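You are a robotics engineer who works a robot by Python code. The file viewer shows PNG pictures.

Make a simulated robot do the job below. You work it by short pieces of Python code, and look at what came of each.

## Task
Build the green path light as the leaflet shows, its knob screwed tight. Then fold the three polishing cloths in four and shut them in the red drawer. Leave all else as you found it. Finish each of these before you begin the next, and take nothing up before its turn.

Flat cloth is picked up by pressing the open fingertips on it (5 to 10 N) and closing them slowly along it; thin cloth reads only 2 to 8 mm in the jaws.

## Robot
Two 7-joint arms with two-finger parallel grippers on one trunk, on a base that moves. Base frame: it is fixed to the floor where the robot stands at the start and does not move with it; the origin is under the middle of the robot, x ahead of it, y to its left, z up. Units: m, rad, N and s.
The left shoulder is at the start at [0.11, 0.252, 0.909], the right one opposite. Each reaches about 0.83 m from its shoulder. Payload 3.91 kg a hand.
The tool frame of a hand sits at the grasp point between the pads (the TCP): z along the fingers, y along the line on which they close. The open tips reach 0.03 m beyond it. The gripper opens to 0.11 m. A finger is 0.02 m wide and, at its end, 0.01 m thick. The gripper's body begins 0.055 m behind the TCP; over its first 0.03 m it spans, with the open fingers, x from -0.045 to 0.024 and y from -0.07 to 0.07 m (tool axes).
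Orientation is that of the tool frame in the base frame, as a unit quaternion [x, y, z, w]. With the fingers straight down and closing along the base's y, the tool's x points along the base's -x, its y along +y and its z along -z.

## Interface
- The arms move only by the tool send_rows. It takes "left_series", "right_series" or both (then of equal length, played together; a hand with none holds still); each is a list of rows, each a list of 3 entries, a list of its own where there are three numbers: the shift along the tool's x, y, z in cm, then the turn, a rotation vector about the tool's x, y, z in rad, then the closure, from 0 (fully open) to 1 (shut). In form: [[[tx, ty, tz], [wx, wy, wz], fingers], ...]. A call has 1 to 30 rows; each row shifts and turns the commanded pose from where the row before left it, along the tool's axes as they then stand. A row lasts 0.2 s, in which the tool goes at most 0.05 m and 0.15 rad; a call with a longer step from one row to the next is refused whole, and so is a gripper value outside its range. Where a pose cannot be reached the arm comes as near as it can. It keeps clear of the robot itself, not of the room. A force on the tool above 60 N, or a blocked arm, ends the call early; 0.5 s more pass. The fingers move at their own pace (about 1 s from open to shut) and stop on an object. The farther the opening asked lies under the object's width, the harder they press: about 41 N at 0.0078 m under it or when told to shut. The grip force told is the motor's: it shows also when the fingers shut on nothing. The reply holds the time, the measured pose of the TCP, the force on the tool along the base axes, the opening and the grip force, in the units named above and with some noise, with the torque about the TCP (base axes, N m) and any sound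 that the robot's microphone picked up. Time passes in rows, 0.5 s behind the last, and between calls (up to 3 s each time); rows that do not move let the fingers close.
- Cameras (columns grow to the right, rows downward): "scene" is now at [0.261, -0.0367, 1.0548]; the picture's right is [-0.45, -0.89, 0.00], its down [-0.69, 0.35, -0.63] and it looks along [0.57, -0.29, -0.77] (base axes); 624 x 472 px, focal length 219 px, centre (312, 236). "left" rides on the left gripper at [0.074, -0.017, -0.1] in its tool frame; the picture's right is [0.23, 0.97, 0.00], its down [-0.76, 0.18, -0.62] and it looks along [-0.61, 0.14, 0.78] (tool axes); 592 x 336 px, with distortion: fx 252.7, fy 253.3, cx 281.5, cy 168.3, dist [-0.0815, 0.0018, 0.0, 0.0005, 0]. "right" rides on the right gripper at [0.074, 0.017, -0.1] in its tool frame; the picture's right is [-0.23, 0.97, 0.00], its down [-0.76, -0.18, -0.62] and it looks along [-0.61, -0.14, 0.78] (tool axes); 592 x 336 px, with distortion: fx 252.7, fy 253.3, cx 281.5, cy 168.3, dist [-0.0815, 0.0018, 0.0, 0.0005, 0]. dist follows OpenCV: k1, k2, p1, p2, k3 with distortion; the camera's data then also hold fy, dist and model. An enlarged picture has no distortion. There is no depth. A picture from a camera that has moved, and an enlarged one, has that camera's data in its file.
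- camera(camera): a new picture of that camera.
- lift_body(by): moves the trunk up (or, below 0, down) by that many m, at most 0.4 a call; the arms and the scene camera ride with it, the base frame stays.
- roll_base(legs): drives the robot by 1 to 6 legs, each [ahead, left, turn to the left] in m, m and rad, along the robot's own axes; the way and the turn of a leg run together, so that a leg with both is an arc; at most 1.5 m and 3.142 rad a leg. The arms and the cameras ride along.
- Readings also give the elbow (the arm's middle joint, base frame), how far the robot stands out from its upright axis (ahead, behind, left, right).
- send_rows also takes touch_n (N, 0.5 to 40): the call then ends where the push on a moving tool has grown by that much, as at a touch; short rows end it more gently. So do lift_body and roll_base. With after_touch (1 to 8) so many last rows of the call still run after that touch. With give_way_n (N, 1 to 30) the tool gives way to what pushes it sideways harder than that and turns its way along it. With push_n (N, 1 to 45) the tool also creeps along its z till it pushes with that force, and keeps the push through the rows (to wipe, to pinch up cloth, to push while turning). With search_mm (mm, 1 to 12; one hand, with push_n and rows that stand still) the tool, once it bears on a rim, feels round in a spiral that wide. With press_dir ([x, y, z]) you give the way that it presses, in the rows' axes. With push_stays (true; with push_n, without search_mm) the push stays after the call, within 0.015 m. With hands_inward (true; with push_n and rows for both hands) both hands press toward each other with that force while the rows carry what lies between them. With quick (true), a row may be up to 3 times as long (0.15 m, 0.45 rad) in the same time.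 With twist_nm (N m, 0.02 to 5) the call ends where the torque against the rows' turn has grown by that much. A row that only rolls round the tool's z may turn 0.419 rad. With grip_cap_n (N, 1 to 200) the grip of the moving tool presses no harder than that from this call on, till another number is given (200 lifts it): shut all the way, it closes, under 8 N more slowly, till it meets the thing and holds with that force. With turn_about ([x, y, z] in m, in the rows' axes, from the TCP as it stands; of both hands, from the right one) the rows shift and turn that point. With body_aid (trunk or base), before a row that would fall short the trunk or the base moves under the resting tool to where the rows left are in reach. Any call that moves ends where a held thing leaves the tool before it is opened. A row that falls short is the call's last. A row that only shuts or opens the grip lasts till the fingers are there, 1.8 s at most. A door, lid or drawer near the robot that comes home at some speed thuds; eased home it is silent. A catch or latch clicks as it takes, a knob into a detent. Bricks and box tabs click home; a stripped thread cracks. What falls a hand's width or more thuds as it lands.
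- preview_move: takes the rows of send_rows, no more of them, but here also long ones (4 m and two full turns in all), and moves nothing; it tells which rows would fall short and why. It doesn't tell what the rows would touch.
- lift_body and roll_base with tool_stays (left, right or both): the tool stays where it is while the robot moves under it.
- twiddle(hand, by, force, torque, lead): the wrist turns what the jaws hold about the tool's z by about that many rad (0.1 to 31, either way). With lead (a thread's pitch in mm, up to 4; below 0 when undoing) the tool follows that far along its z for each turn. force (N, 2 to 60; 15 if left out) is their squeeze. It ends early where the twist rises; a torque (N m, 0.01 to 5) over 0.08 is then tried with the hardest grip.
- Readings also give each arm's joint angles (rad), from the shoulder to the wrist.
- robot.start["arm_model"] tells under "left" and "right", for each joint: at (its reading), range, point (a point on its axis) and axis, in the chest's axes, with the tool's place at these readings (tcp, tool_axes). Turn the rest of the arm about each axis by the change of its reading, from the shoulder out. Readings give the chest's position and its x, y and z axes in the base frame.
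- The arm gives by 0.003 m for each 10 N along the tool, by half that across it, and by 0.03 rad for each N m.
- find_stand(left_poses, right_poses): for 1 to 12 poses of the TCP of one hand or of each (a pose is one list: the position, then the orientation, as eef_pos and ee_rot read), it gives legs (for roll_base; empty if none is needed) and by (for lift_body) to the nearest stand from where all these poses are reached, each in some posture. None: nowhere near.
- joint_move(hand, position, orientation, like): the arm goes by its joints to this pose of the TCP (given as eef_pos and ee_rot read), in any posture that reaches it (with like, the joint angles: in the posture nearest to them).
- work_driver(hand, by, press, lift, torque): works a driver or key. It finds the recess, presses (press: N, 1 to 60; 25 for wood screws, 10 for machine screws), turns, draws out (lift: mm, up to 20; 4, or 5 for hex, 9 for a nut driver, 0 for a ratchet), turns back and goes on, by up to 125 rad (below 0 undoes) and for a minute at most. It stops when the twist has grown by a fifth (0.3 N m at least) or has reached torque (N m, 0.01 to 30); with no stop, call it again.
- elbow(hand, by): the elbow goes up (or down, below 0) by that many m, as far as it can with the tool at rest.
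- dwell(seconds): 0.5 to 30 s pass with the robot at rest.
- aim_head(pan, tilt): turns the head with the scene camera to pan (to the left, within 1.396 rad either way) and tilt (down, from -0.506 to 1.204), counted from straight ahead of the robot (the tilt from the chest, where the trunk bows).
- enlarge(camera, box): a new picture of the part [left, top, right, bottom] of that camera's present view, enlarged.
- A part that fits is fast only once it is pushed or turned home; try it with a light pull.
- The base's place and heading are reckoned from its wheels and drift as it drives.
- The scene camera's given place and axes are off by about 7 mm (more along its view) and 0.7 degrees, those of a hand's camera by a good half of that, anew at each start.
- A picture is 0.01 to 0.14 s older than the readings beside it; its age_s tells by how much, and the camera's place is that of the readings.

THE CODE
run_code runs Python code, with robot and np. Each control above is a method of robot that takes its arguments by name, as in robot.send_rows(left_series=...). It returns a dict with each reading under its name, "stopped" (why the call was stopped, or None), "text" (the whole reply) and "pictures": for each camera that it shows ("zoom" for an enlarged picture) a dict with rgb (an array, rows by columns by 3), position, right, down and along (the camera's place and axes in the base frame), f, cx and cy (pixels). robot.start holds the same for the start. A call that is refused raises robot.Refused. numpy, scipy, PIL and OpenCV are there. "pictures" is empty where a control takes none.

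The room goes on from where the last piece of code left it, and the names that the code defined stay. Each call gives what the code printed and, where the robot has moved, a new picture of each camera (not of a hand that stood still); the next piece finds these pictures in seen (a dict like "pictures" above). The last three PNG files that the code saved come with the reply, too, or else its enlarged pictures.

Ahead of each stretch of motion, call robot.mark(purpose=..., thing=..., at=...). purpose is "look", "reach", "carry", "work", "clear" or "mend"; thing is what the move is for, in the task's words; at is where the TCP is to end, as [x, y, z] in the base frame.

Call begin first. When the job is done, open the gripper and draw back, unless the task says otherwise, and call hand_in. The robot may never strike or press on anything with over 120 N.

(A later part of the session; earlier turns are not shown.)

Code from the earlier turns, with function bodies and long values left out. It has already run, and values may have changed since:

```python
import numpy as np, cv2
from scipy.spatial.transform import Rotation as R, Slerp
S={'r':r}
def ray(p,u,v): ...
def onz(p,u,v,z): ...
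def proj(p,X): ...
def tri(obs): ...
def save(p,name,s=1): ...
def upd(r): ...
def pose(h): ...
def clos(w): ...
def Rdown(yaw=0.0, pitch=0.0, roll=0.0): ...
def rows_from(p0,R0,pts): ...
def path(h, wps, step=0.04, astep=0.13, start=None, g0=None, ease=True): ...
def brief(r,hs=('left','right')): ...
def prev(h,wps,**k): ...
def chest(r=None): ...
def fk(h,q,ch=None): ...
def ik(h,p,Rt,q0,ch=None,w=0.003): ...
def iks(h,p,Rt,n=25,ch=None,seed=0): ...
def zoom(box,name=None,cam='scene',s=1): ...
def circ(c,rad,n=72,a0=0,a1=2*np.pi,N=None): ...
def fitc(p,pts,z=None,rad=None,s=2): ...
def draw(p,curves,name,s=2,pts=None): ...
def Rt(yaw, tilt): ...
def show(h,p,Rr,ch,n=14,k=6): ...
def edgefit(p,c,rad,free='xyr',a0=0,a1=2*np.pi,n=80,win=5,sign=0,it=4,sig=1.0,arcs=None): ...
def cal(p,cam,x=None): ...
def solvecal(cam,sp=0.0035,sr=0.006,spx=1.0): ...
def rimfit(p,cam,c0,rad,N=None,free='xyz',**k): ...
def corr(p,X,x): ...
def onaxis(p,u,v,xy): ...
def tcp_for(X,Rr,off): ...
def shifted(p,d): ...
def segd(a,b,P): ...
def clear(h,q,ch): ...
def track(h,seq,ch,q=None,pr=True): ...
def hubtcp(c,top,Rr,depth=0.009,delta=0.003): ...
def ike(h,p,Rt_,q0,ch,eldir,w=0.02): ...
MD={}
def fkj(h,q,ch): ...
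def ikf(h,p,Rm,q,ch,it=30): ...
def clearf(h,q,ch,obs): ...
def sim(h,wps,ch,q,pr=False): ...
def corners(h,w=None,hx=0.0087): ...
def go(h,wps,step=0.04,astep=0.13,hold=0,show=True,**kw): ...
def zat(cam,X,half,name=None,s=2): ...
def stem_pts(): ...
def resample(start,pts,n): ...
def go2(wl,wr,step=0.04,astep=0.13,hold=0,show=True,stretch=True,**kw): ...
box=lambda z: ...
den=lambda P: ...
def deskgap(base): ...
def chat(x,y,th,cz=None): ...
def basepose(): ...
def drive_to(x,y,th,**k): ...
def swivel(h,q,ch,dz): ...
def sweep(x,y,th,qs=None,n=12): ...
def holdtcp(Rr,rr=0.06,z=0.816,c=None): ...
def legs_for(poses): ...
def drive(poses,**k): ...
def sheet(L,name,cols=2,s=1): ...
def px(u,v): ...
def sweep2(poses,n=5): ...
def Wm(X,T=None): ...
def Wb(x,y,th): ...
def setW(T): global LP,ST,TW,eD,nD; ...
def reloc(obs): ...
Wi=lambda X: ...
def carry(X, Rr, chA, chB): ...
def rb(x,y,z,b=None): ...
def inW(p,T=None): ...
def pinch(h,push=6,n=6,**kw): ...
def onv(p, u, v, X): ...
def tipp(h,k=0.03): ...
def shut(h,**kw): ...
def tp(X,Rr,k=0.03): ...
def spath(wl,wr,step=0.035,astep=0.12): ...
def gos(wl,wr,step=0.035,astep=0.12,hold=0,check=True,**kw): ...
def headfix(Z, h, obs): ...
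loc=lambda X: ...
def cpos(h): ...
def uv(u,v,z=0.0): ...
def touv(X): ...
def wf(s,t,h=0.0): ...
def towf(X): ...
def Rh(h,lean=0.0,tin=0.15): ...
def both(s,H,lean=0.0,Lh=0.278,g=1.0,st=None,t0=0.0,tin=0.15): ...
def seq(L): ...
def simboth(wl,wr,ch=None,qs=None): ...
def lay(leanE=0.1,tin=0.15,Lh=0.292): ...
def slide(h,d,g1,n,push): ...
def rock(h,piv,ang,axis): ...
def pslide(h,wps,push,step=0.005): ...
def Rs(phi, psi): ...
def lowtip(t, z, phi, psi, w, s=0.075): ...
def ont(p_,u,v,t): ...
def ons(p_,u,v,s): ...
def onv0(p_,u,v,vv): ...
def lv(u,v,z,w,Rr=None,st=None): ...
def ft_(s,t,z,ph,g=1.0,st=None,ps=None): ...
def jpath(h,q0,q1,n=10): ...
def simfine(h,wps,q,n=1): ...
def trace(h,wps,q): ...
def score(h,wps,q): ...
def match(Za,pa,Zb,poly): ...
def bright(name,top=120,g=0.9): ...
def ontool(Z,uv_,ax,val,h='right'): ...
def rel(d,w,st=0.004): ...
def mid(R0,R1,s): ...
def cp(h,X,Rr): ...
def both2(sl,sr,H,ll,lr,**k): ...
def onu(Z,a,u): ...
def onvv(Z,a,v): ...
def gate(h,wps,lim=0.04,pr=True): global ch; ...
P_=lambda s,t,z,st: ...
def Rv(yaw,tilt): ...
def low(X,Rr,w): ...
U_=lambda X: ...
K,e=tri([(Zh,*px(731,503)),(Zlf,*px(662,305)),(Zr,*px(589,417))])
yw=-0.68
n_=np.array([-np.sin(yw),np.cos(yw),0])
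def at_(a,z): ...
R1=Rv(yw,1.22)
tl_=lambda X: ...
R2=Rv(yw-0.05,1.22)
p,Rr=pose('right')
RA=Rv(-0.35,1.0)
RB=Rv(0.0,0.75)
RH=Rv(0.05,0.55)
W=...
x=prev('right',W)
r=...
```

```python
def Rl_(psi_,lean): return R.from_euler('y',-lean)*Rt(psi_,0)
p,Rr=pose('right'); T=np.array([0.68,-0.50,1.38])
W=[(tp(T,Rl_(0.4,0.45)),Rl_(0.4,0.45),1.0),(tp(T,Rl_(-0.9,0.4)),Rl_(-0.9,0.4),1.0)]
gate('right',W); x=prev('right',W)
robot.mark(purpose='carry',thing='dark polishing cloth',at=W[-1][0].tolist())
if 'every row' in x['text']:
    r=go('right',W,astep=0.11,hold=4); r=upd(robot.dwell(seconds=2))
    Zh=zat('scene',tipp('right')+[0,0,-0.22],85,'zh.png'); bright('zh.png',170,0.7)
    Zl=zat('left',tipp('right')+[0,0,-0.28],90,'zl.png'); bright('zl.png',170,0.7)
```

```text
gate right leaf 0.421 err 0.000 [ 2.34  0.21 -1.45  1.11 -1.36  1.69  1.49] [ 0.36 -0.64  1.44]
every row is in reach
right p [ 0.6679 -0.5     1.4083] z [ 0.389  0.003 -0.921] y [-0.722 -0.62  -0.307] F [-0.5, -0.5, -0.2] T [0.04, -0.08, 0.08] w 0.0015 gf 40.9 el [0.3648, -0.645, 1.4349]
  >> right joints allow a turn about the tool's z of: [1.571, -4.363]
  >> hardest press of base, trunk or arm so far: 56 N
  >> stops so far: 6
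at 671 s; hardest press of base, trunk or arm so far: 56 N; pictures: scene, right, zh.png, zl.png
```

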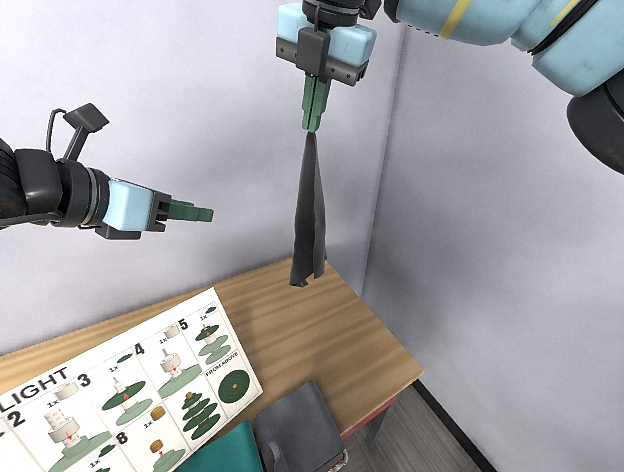

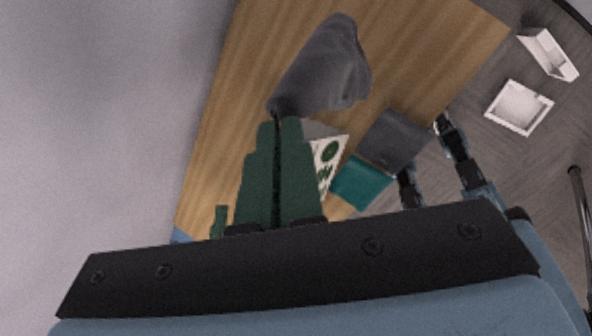

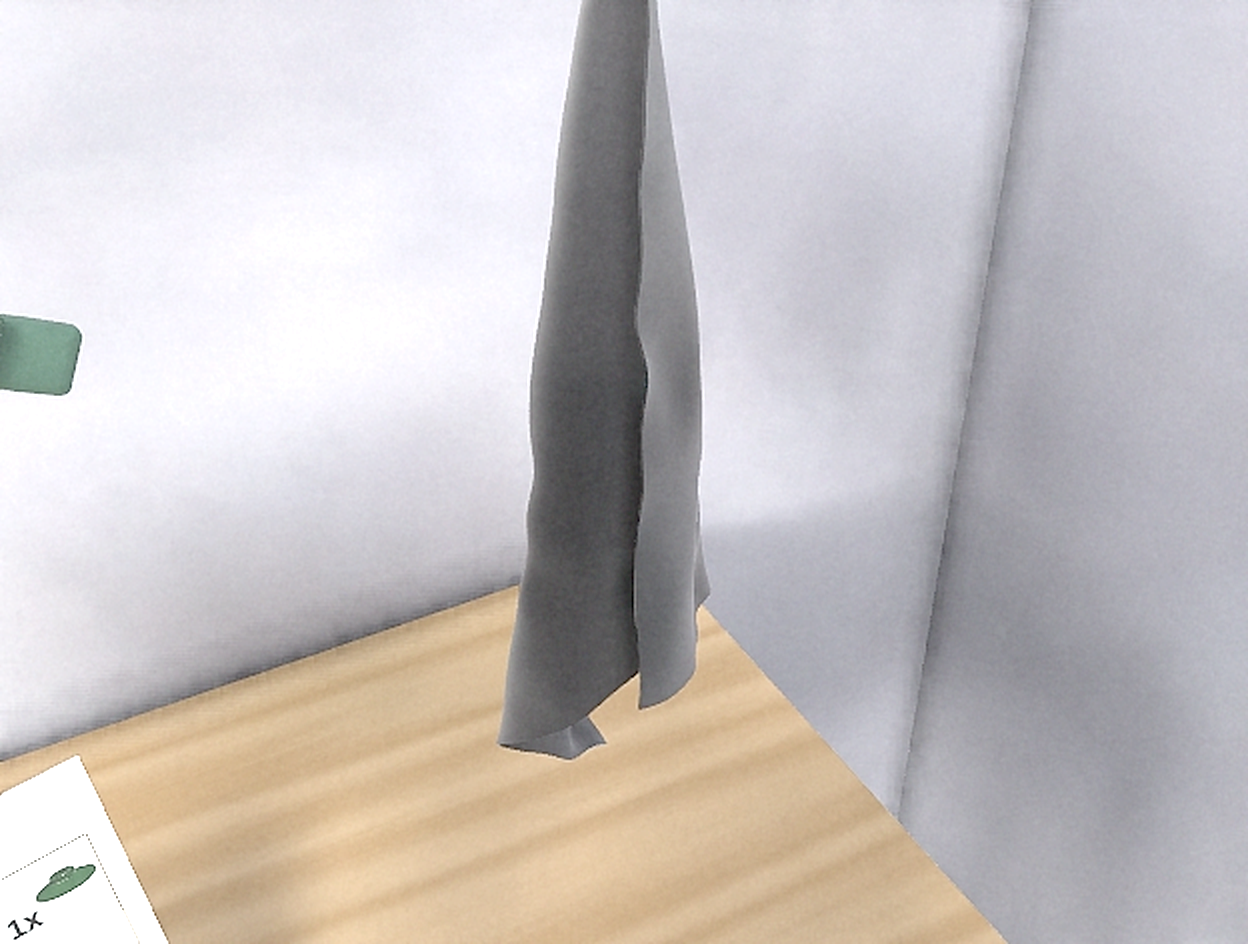

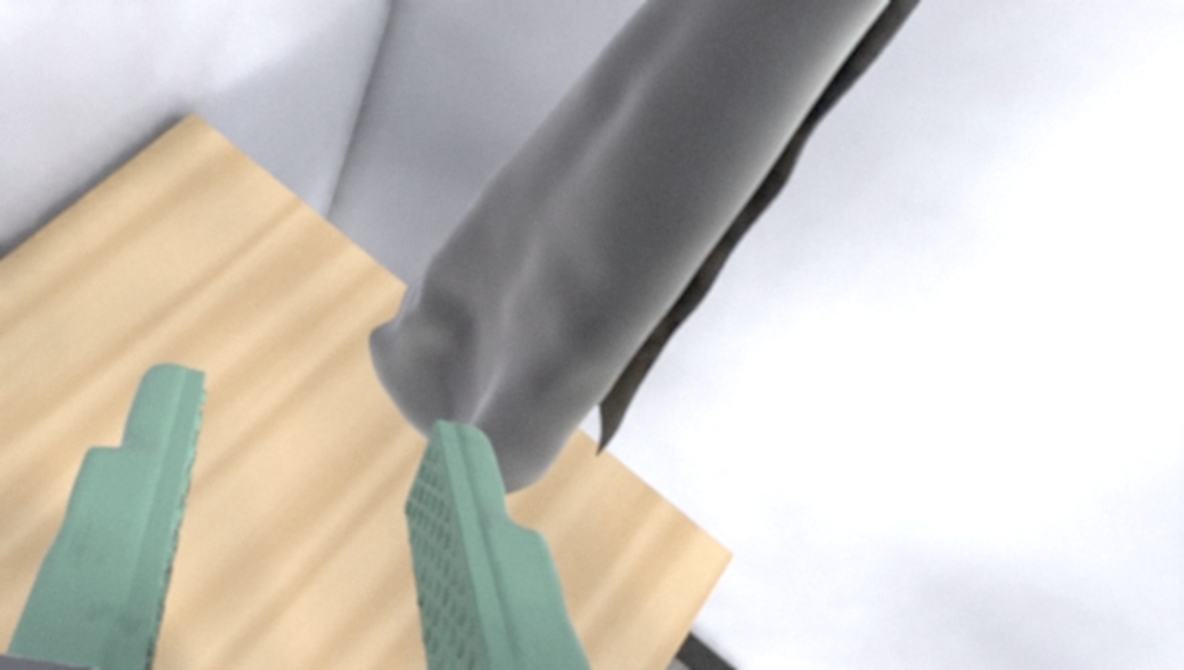

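```python
Zh=zat('scene',tipp('right')+[-0.02,0,-0.28],40,'zh.png'); bright('zh.png',170,0.7)
Zl=zat('left',tipp('right')+[-0.03,0,-0.27],55,'zl.png'); bright('zl.png',170,0.7)
Zt=zat('scene',tipp('right')+[0,0,-0.02],25,'zt.png'); bright('zt.png',170,0.7); print(proj(Zt,corners('right'))*2)
```

```text
[[673.9457 186.7249]
 [584.0895 267.5809]
 [689.2397 193.327 ]
 [599.7732 274.4172]]
at 671 s; hardest press of base, trunk or arm so far: 56 N; pictures: zh.png, zl.png, zt.png
```

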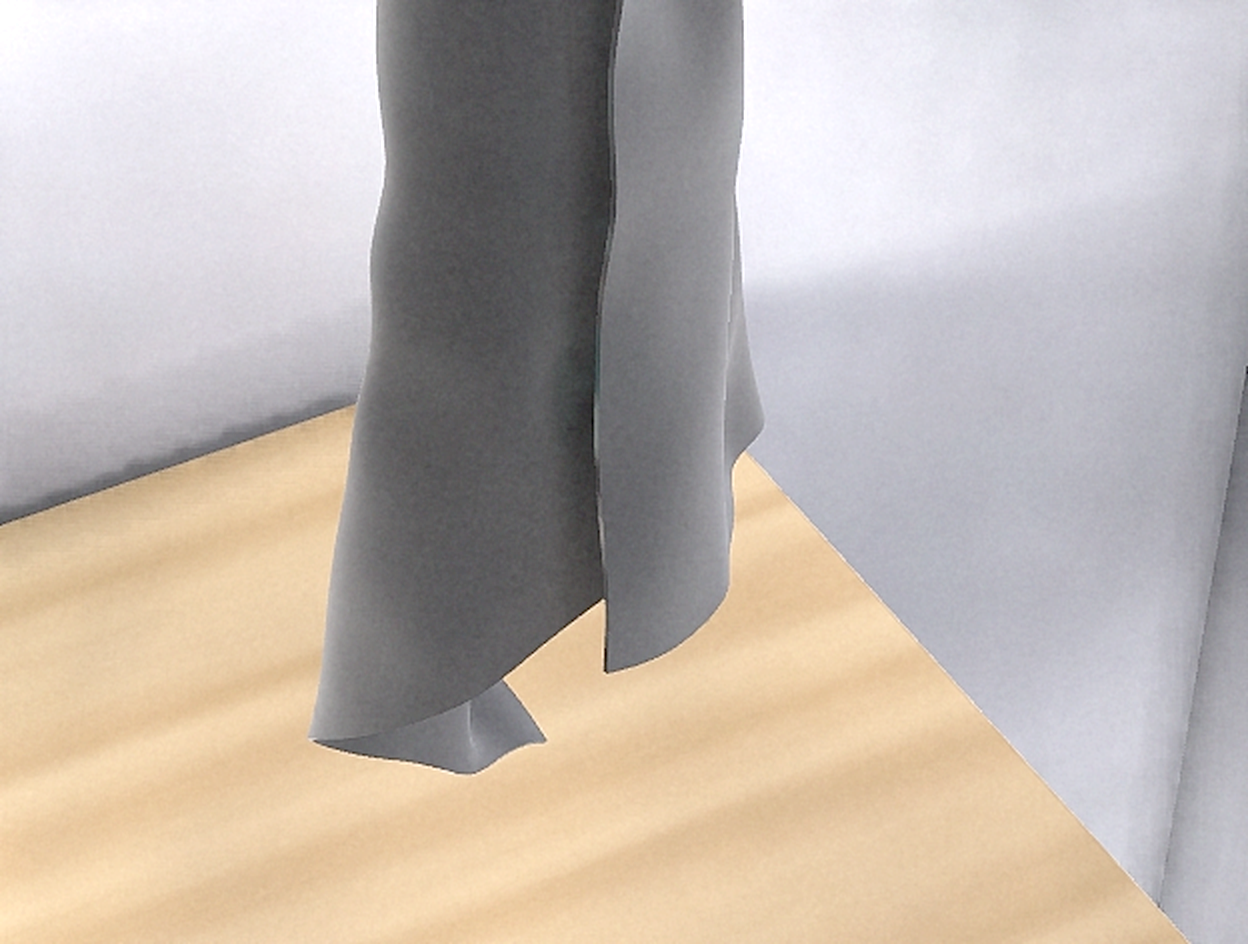

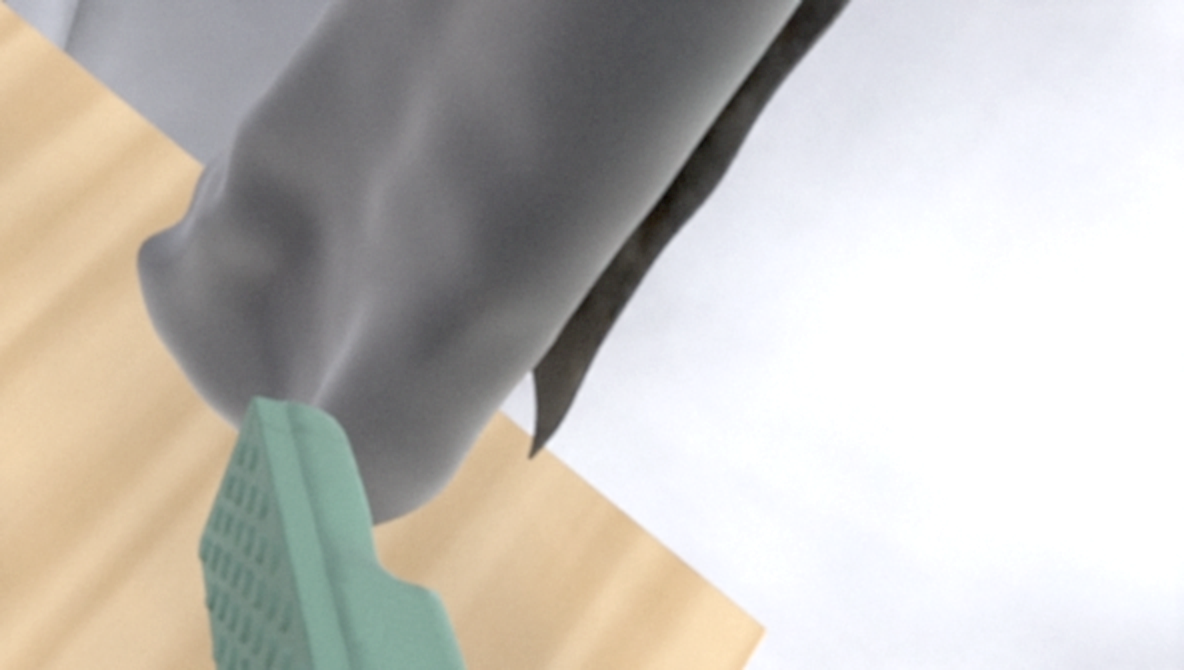

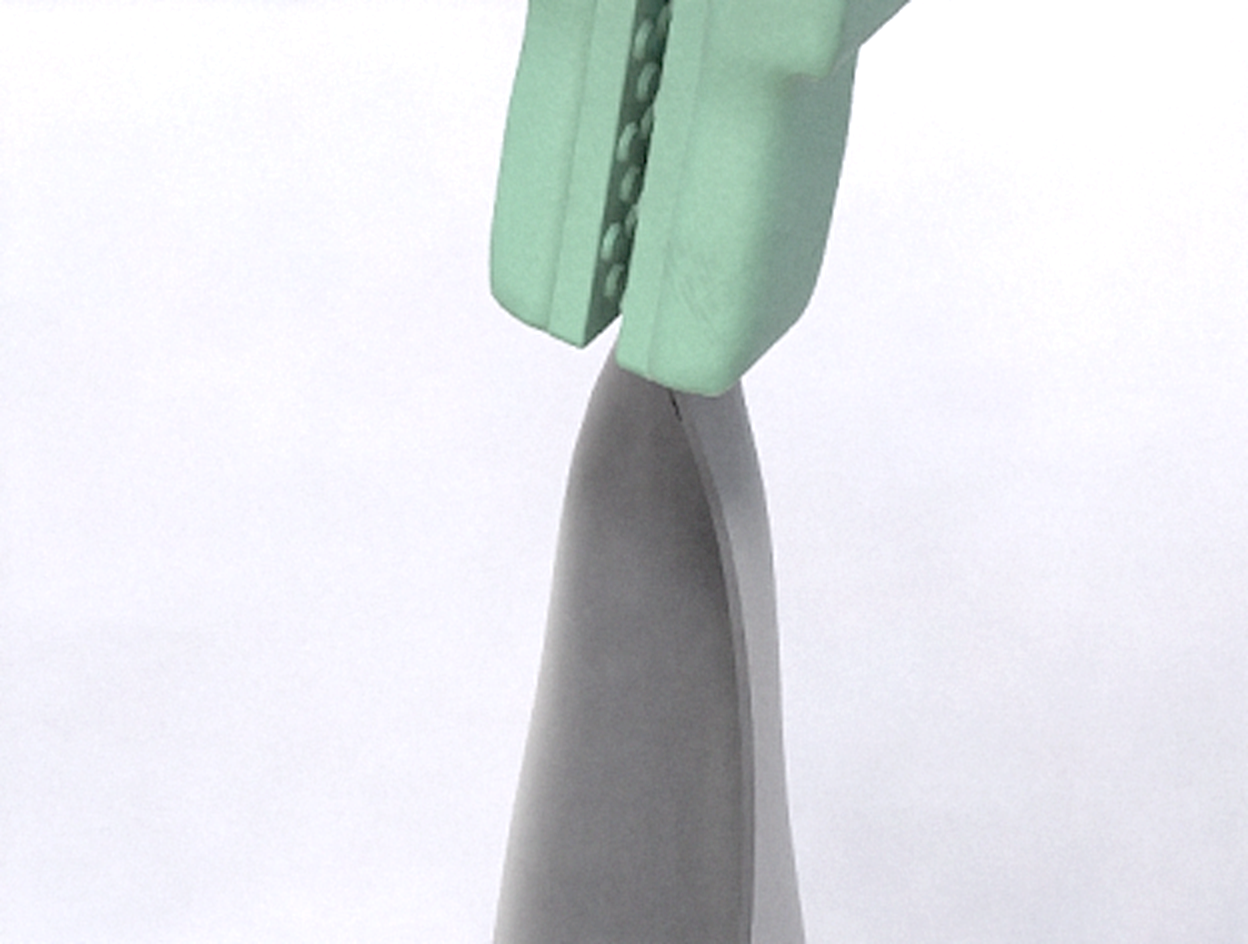

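```python
Zf=dict(Zh); Zf['cy']=Zh['cy']+2.5*5.9; T=tipp('right')
B,e=tri([(Zf,*px(607,672)),(Zl,*px(531,458))]); print(B.round(3),(B-T).round(3),e)
eH=[(607,672),(606,600),(598,500),(597,400),(603,280),(614,200),(612,100),(620,5)]
for a in ((575,400),(610,330),(665,245),(720,180)): b=match(Zl,a,Zf,eH); print('edge',(b[1]-T).round(3),round(b[0],4))
for a in ((538,420),(534,375)): b=match(Zl,a,Zf,[(607,672),(650,660),(690,635),(720,605),(729,585),(732,500)]); print('bottom',(b[1]-T).round(3),round(b[0],4),b[2].round())
X,e=tri([(Zf,*px(313,740)),(Zl,*px(395,520))]); print('left fold',(X-T).round(3),e)
```

```text
[ 0.636 -0.484  1.087] [-0.043  0.016 -0.293] [0.0021, 0.0021]
edge [-0.038  0.016 -0.262] 0.0001
edge [-0.031  0.013 -0.24 ] 0.0001
edge [-0.026  0.008 -0.216] 0.0001
edge [-0.024  0.005 -0.197] 0.0001
bottom [-0.039 -0.002 -0.299] 0.0 [686. 638.]
bottom [-0.031 -0.015 -0.301] 0.0 [723. 599.]
left fold [-0.028  0.064 -0.295] [0.0088, 0.0088]
at 671 s; hardest press of base, trunk or arm so far: 56 N; pictures: none, as the robot has not moved
```

```python
ch=chest(); qL=np.array(S['r']['left_joint angles'])
a=np.array([0.2,-0.05,0.98]); b=np.array([np.cos(-1.1),np.sin(-1.1),0]); a/=np.linalg.norm(a); b-=a*(a@b); b/=np.linalg.norm(b); RL=R.from_matrix(np.stack([a,np.cross(b,a),b],1)); print(b.round(2))
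G=B-RL.apply([-0.010,-0.004,0.005]); SO=G-RL.apply([0,-0.005,0.075]); MID=(SO+[0.0,0.07,0.07],Rt(-1.2,1.15),.8)
for dz in (0,0.08,0.14):
    q=swivel('left',qL,ch,dz) if dz else qL; print(dz); trace('left',[MID,(SO,RL,.8),(G,RL,.8)],q)
```

```text
[ 0.43 -0.89 -0.13]
0
   [ 0.596 -0.347  1.179] e 0.000 mg 0.03 leaf 0.054 [ 1.35  0.88 -1.12  2.49 -2.42  1.    0.86] el [0.61 0.1  1.17]
   [ 0.596 -0.417  1.109] e 0.000 mg 0.01 leaf 0.009 [ 0.39  0.17 -0.56  2.32 -2.86  0.94  0.22] el [ 0.42 -0.03  0.93]
   [ 0.633 -0.482  1.098] e 0.000 mg 0.00 leaf 0.088 [ 0.5   0.03 -0.58  2.05 -2.86  0.86  0.15] el [ 0.43 -0.09  0.94]
0.08
   [ 0.596 -0.347  1.179] e 0.000 mg 0.03 leaf 0.132 [ 1.84  0.94 -1.64  2.49 -2.55  0.8   1.19] el [0.61 0.11 1.27]
   [ 0.596 -0.417  1.109] e 0.000 mg 0.01 leaf 0.008 [ 0.39  0.17 -0.56  2.32 -2.86  0.94  0.22] el [ 0.42 -0.03  0.93]
   [ 0.633 -0.482  1.098] e 0.000 mg 0.00 leaf 0.088 [ 0.5   0.03 -0.58  2.05 -2.86  0.86  0.15] el [ 0.43 -0.09  0.94]
0.14
   [ 0.596 -0.347  1.179] e 0.000 mg 0.03 leaf 0.132 [ 2.12  0.9  -1.94  2.49 -2.67  0.71  1.42] el [0.61 0.11 1.32]
   [ 0.596 -0.417  1.109] e 0.000 mg 0.00 leaf 0.007 [ 0.4   0.18 -0.57  2.32 -2.86  0.94  0.24] el [ 0.42 -0.03  0.93]
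   [ 0.633 -0.482  1.098] e 0.000 mg 0.00 leaf 0.088 [ 0.5   0.03 -0.58  2.05 -2.86  0.86  0.15] el [ 0.43 -0.09  0.94]
at 671 s; hardest press of base, trunk or arm so far: 56 N; pictures: none, as the robot has not moved
```

```python
qR=np.array(S['r']['right_joint angles']); RL0=RL
for T2,dl,ln in (([0.74,-0.52,1.41],-0.45,0.55),([0.76,-0.52,1.40],-0.55,0.6)):
    T2=np.array(T2); Rz=R.from_euler('z',dl); RH=Rl_(-0.9+dl,ln); B2=T2+Rz.apply(B-T)
    RL=Rt(-1.1+dl,1.35); G=B2-RL.apply([-0.010,-0.004,0.005]); SO=G-RL.apply([0,-0.005,0.075]); print(B2.round(3))
    trace('right',[(tp(T2,RH),RH,1)],qR)
    for dz in (0,0.1):
        q=swivel('left',qL,ch,dz) if dz else qL; trace('left',[(SO,RL,.8),(G,RL,.8)],q)
```

```text
[ 0.708 -0.487  1.117]
   [ 0.724 -0.52   1.436] e 0.000 mg 0.32 leaf 0.445 [ 2.34  0.11 -1.45  0.84 -1.45  1.58  1.76] el [ 0.38 -0.61  1.44]
   [ 0.697 -0.411  1.144] e 0.000 mg 0.30 leaf 0.024 [ 1.26  0.76 -1.13  1.87 -1.51  0.43 -0.37] el [0.61 0.07 1.14]
   [ 0.704 -0.484  1.127] e 0.000 mg 0.68 leaf 0.015 [ 1.3   0.55 -1.19  1.68 -1.6   0.41 -0.35] el [ 0.62 -0.    1.13]
   [ 0.697 -0.411  1.144] e 0.000 mg 0.30 leaf 0.052 [ 1.96  0.75 -2.05  1.87 -2.07 -0.16  0.53] el [0.63 0.06 1.29]
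   [ 0.704 -0.484  1.127] e 0.000 mg 0.56 leaf 0.041 [ 1.83  0.55 -1.93  1.68 -2.03 -0.12  0.49] el [ 0.65 -0.01  1.27]
[ 0.731 -0.484  1.107]
   [ 0.743 -0.52   1.425] e 0.000 mg 0.32 leaf 0.436 [ 2.31  0.1  -1.46  0.84 -1.49  1.5   1.86] el [ 0.38 -0.61  1.43]
   [ 0.728 -0.408  1.134] e 0.000 mg 0.31 leaf 0.006 [ 1.16  0.68 -0.96  1.68 -1.21  0.65 -0.78] el [0.61 0.05 1.11]
   [ 0.728 -0.481  1.117] e 0.000 mg 0.87 leaf 0.001 [ 1.22  0.48 -1.03  1.51 -1.29  0.6  -0.78] el [ 0.62 -0.02  1.11]
   [ 0.728 -0.408  1.134] e 0.000 mg 0.31 leaf 0.041 [ 1.38  0.75 -1.28  1.68 -0.9   0.48 -0.96] el [0.62 0.06 1.16]
   [ 0.728 -0.481  1.117] e 0.000 mg 0.87 leaf 0.024 [ 1.41  0.55 -1.34  1.51 -0.94  0.43 -0.95] el [ 0.63 -0.01  1.16]
at 671 s; hardest press of base, trunk or arm so far: 56 N; pictures: none, as the robot has not moved
```

```python
ps=robot.camera(camera='scene')['pictures']['scene']; pl=robot.camera(camera='left')['pictures']['left']; pr=robot.camera(camera='right')['pictures']['right']
save(ps,'s.png',2); save(pl,'l.png',2); save(pr,'r.png',2)
brief(S['r'])
```

```text
left p [ 0.6922 -0.2859  1.2856] z [ 0.451 -0.714 -0.535] y [-0.845 -0.535  0.002] F [-0.1, 0.5, -0.4] T [-0.08, -0.03, -0.04] w 0.0399 gf 0.1 el [0.6069, 0.1249, 1.2491]
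right p [ 0.6679 -0.5     1.4083] z [ 0.39   0.006 -0.921] y [-0.72  -0.621 -0.309] F [-0.7, -0.3, -0.2] T [0.0, -0.11, 0.08] w 0.0015 gf 41.2 el [0.3648, -0.645, 1.4349]
  >> hardest press of base, trunk or arm so far: 56 N
  >> stops so far: 6
at 671 s; hardest press of base, trunk or arm so far: 56 N; pictures: s.png, l.png, r.png
```

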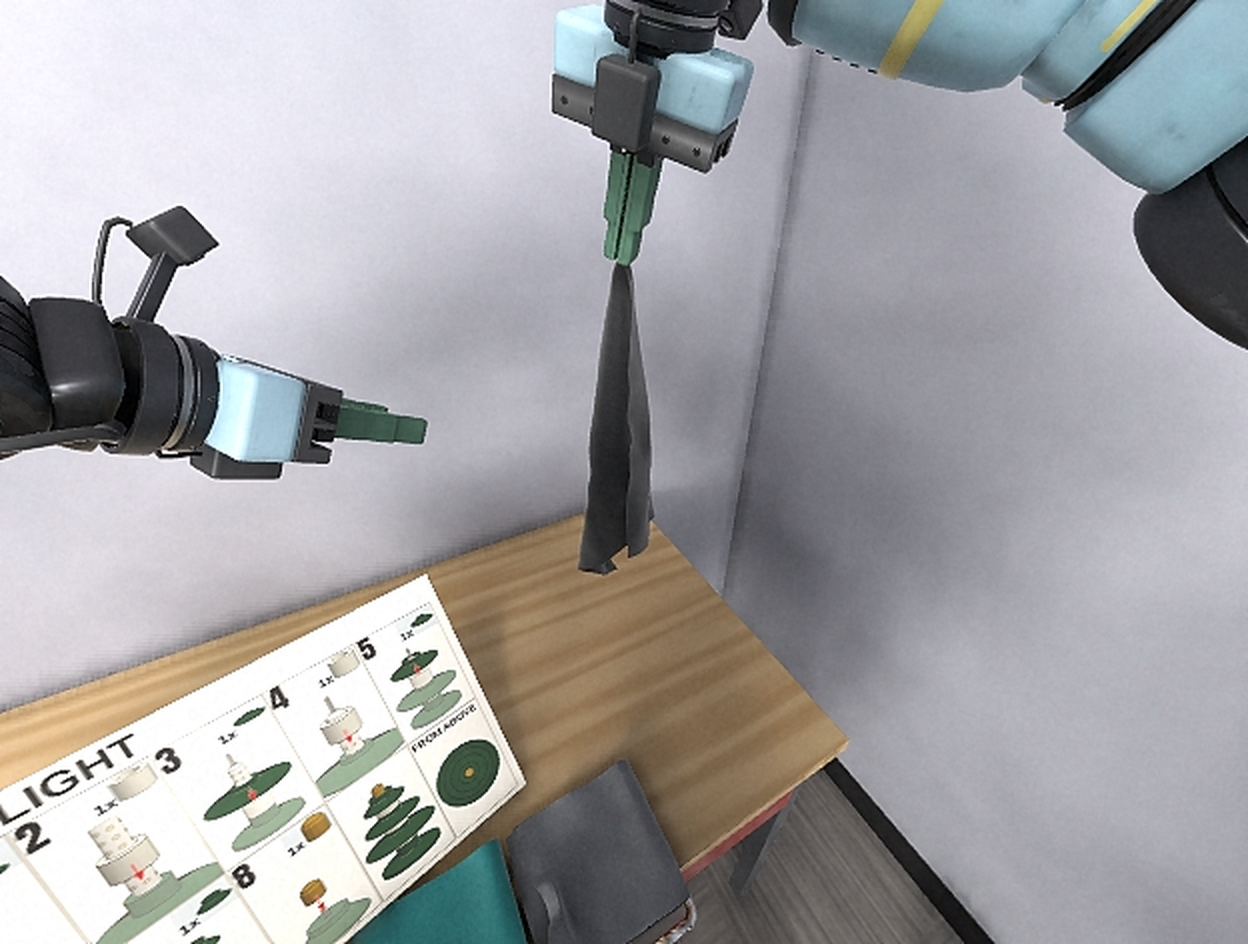

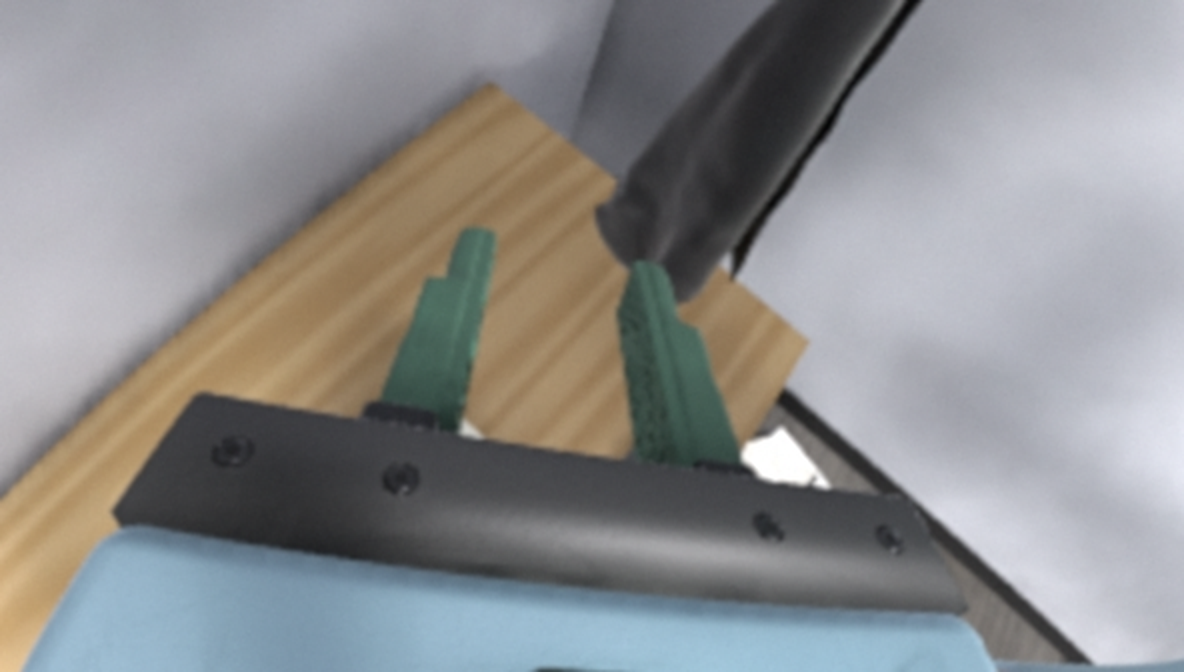

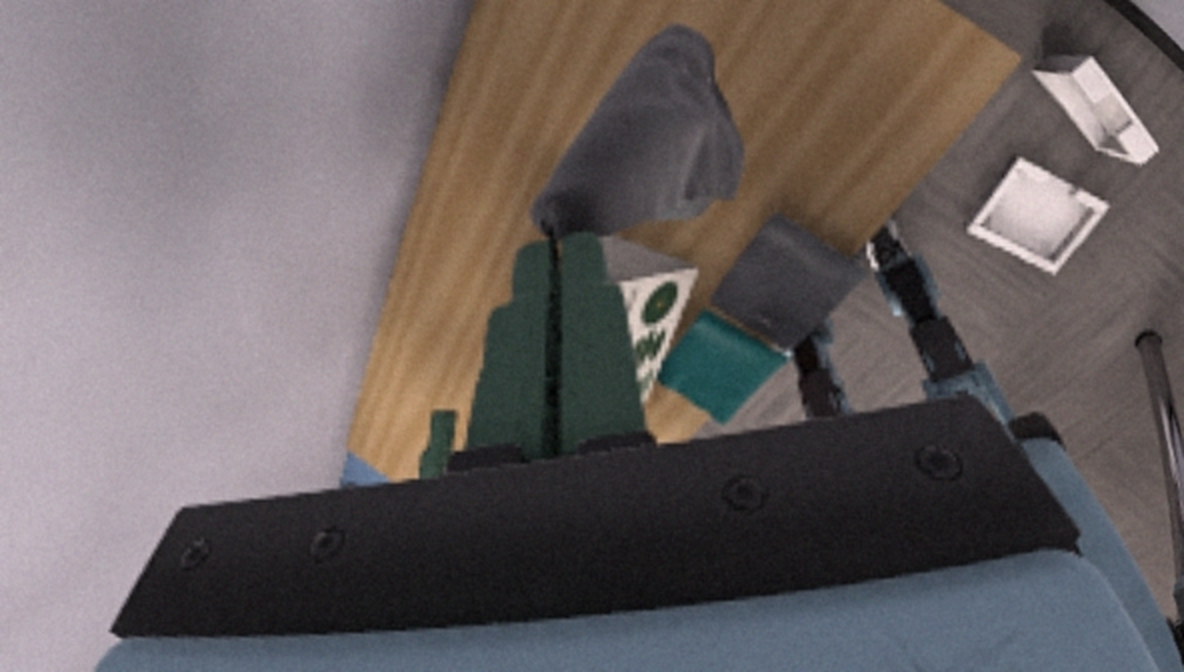

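```python
B=np.array([0.636,-0.484,1.087])
Zs=zat('scene',B+[0.02,0,0.02],40,'zs.png'); bright('zs.png',170,0.8)
Zr=zat('right',B+[0.03,-0.02,0.02],70,'zr.png'); bright('zr.png',150,0.9)
Zl=zat('left',B+[0.03,0,0.02],70,'zl.png'); bright('zl.png',170,0.8)
for Z in (Zs,Zr,Zl): print((proj(Z,B)[0]+0.25)*2)
```

```text
[679.23   623.0777]
[599.9069 455.829 ]
[605.7593 436.0689]
at 671 s; hardest press of base, trunk or arm so far: 56 N; pictures: zs.png, zr.png, zl.png
```

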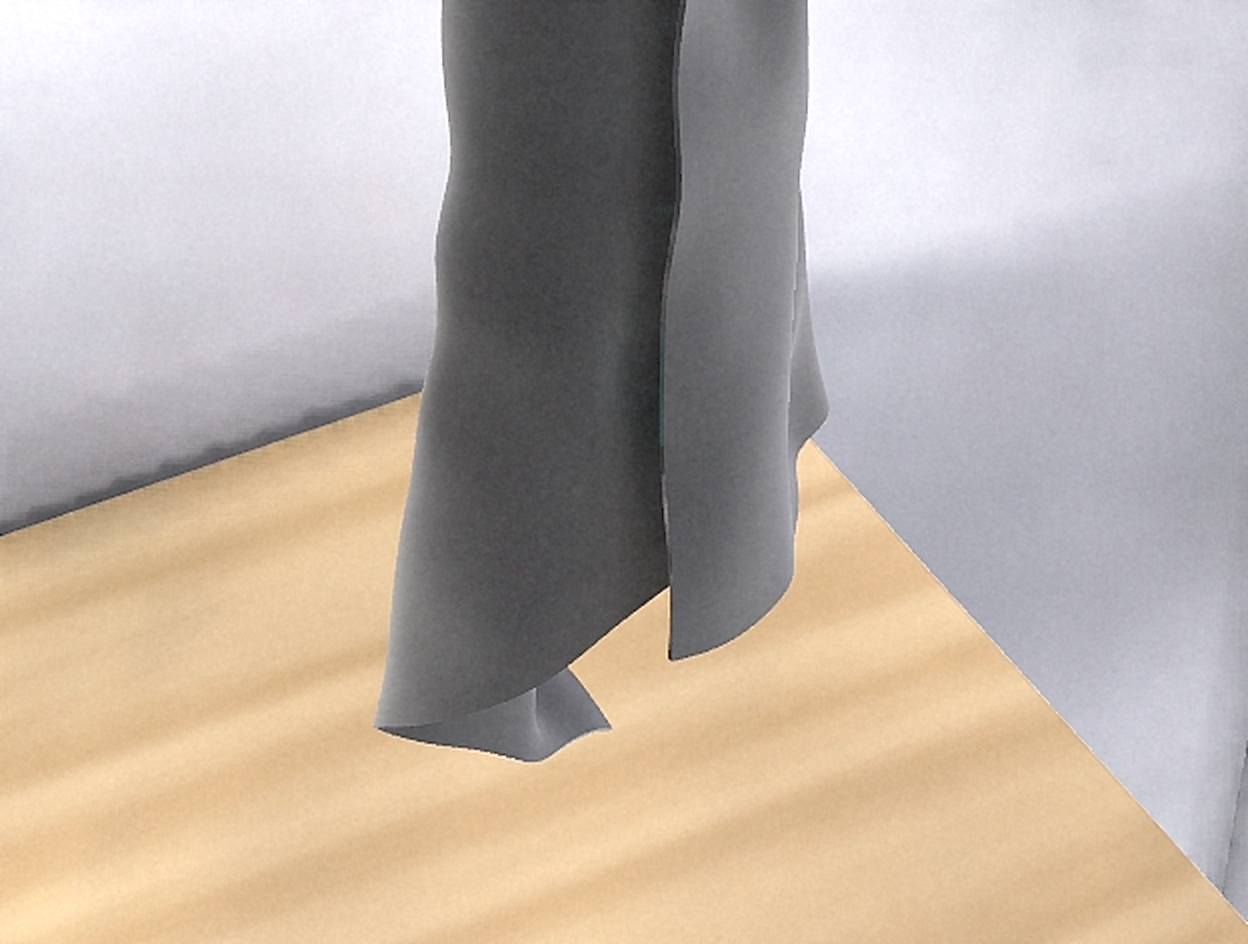

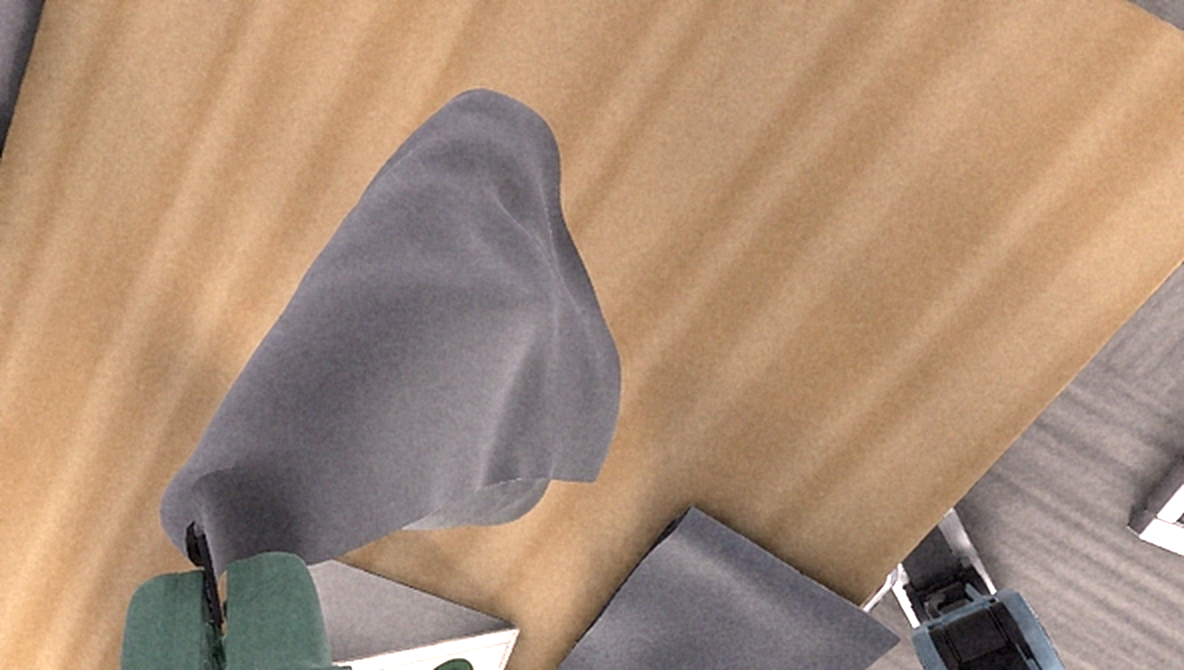

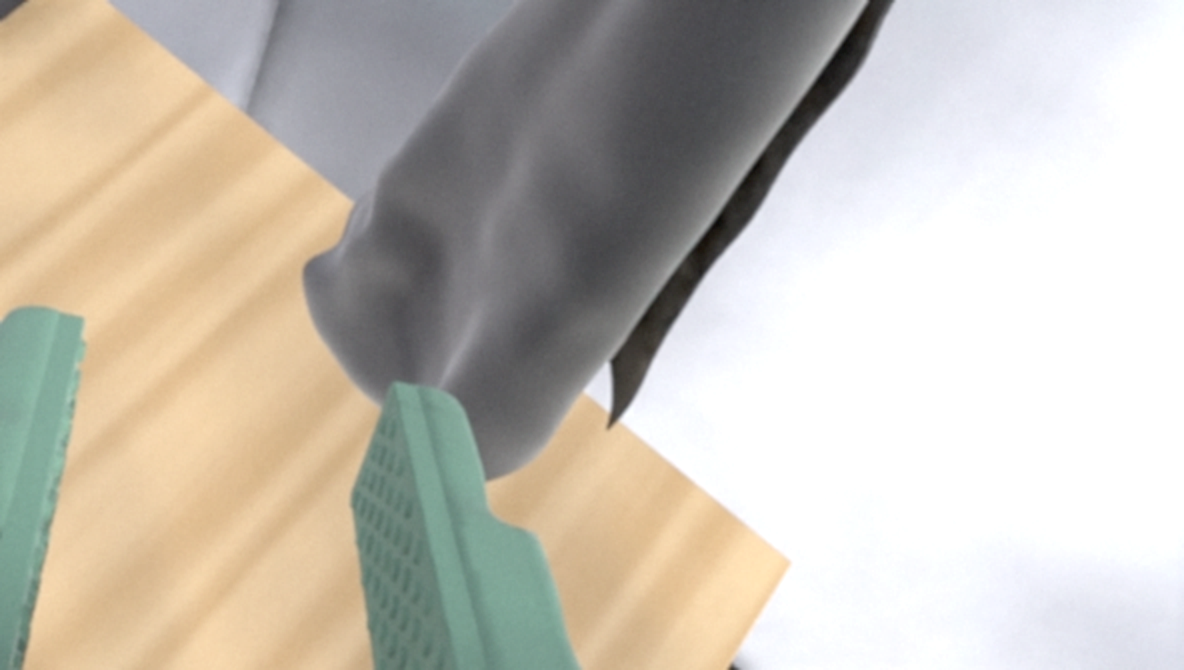

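```python
ch=chest(); qL=np.array(S['r']['left_joint angles']); qR=np.array(S['r']['right_joint angles']); print(qR, MD['right']['lo'], MD['right']['hi'], MD['left']['lo'], MD['left']['hi'])
def sim(h,wps,q):
    p0,Rm,_,_=fkj(h,np.array(q,float),ch); pts=path(h,wps,step=0.025,astep=0.08,start=(p0,R.from_matrix(Rm))); o=[]
    for p,Rr,g in pts:
        q,e,mg=ikf(h,p,Rr.as_matrix(),q,ch); o.append((e,mg,clearf(h,q,ch,stem_pts())[1]))
    o=np.array(o); return q,o[:,0].max(),o[:,1].min(),o[:,2].min()
dB=np.array([-0.043,0.016,-0.293])
res=[]
qs={dz:swivel('left',qL,ch,dz) for dz in (0.10,0.16,0.22)}
for dz,q in qs.items(): print(dz,q.round(2),fkj('left',q,ch)[2][3].round(2))
import itertools
for x,y,z,ps_,ln in itertools.product((0.62,0.68,0.74),(-0.5,-0.57),(1.41,1.46),(-0.9,-1.15,-1.35),(0.4,0.55)):
    T=np.array([x,y,z]); RH=Rl_(ps_,ln); q,e,mg,_=sim('right',[(tp(T,RH),RH,1)],qR)
    if e>0.002: continue
    Bq=T+R.from_euler('z',ps_+0.9).apply(dB)
    for tl in (1.15,1.35):
        RL=Rt(-1.25+(ps_+0.9)*0.8,tl); g=Bq-RL.apply([-0.007,-0.003,0.012]); so=g-RL.apply([0,0,0.08])
        for dz,q0 in qs.items():
            q2,e2,mg2,cl=sim('left',[(so,RL,1),(g,RL,1)],q0)
            if e2<0.002: res.append((round(cl,3),round(mg2,2),round(mg,2),x,y,z,ps_,ln,tl,dz))
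res.sort(reverse=True)
for r_ in res[:25]: print(r_)
print(len(res))
```

```text
[ 2.325  0.209 -1.424  1.11  -1.377  1.705  1.489] [-1.1519 -0.4014 -2.5656  0.0349 -2.8623 -2.0071 -3.002 ] [2.9671 2.5656 2.5656 2.5133 2.8623 2.0071 3.002 ] [-1.1519 -0.4014 -2.5656  0.0349 -2.8623 -2.0071 -3.002 ] [2.9671 2.5656 2.5656 2.5133 2.8623 2.0071 3.002 ]
0.1 [ 2.33  1.04 -1.77  2.21 -1.78  0.82  0.77] [0.57 0.15 1.35]
0.16 [ 2.7   0.96 -2.21  2.21 -1.74  0.59  0.84] [0.54 0.15 1.41]
0.22 [ 2.91  0.83 -2.48  2.21 -1.71  0.4   0.9 ] [0.51 0.13 1.46]
(np.float64(0.191), np.float64(0.2), np.float64(0.26), 0.62, -0.57, 1.46, -0.9, 0.55, 1.15, 0.16)
(np.float64(0.191), np.float64(0.2), np.float64(0.13), 0.62, -0.57, 1.46, -0.9, 0.4, 1.15, 0.16)
(np.float64(0.191), np.float64(0.1), np.float64(0.26), 0.62, -0.57, 1.46, -0.9, 0.55, 1.15, 0.22)
(np.float64(0.191), np.float64(0.1), np.float64(0.13), 0.62, -0.57, 1.46, -0.9, 0.4, 1.15, 0.22)
(np.float64(0.178), np.float64(0.26), np.float64(0.27), 0.62, -0.57, 1.46, -1.15, 0.55, 1.15, 0.16)
(np.float64(0.178), np.float64(0.26), np.float64(0.14), 0.62, -0.57, 1.46, -1.15, 0.4, 1.15, 0.16)
(np.float64(0.178), np.float64(0.11), np.float64(0.27), 0.62, -0.57, 1.46, -1.15, 0.55, 1.15, 0.22)
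(np.float64(0.178), np.float64(0.11), np.float64(0.14), 0.62, -0.57, 1.46, -1.15, 0.4, 1.15, 0.22)
(np.float64(0.177), np.float64(0.21), np.float64(0.26), 0.62, -0.57, 1.46, -0.9, 0.55, 1.15, 0.1)
(np.float64(0.177), np.float64(0.21), np.float64(0.13), 0.62, -0.57, 1.46, -0.9, 0.4, 1.15, 0.1)
(np.float64(0.177), np.float64(0.07), np.float64(0.28), 0.62, -0.5, 1.46, -0.9, 0.55, 1.15, 0.22)
(np.float64(0.177), np.float64(0.07), np.float64(0.28), 0.62, -0.5, 1.46, -0.9, 0.55, 1.15, 0.16)
(np.float64(0.177), np.float64(0.07), np.float64(0.15), 0.62, -0.5, 1.46, -0.9, 0.4, 1.15, 0.22)
(np.float64(0.177), np.float64(0.07), np.float64(0.15), 0.62, -0.5, 1.46, -0.9, 0.4, 1.15, 0.16)
(np.float64(0.175), np.float64(0.26), np.float64(0.3), 0.68, -0.57, 1.46, -0.9, 0.55, 1.15, 0.16)
(np.float64(0.175), np.float64(0.26), np.float64(0.16), 0.68, -0.57, 1.46, -0.9, 0.4, 1.15, 0.16)
(np.float64(0.175), np.float64(0.12), np.float64(0.3), 0.68, -0.57, 1.46, -0.9, 0.55, 1.15, 0.22)
(np.float64(0.175), np.float64(0.12), np.float64(0.16), 0.68, -0.57, 1.46, -0.9, 0.4, 1.15, 0.22)
(np.float64(0.171), np.float64(0.07), np.float64(0.28), 0.62, -0.5, 1.46, -0.9, 0.55, 1.15, 0.1)
(np.float64(0.171), np.float64(0.07), np.float64(0.15), 0.62, -0.5, 1.46, -0.9, 0.4, 1.15, 0.1)
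(np.float64(0.168), np.float64(0.29), np.float64(0.28), 0.62, -0.57, 1.46, -1.35, 0.55, 1.15, 0.16)
(np.float64(0.168), np.float64(0.29), np.float64(0.14), 0.62, -0.57, 1.46, -1.35, 0.4, 1.15, 0.16)
(np.float64(0.168), np.float64(0.11), np.float64(0.28), 0.62, -0.57, 1.46, -1.35, 0.55, 1.15, 0.22)
(np.float64(0.168), np.float64(0.11), np.float64(0.14), 0.62, -0.57, 1.46, -1.35, 0.4, 1.15, 0.22)
(np.float64(0.166), np.float64(0.28), np.float64(0.3), 0.68, -0.57, 1.46, -0.9, 0.55, 1.15, 0.1)
390
at 671 s; hardest press of base, trunk or arm so far: 56 N; pictures: none, as the robot has not moved
```

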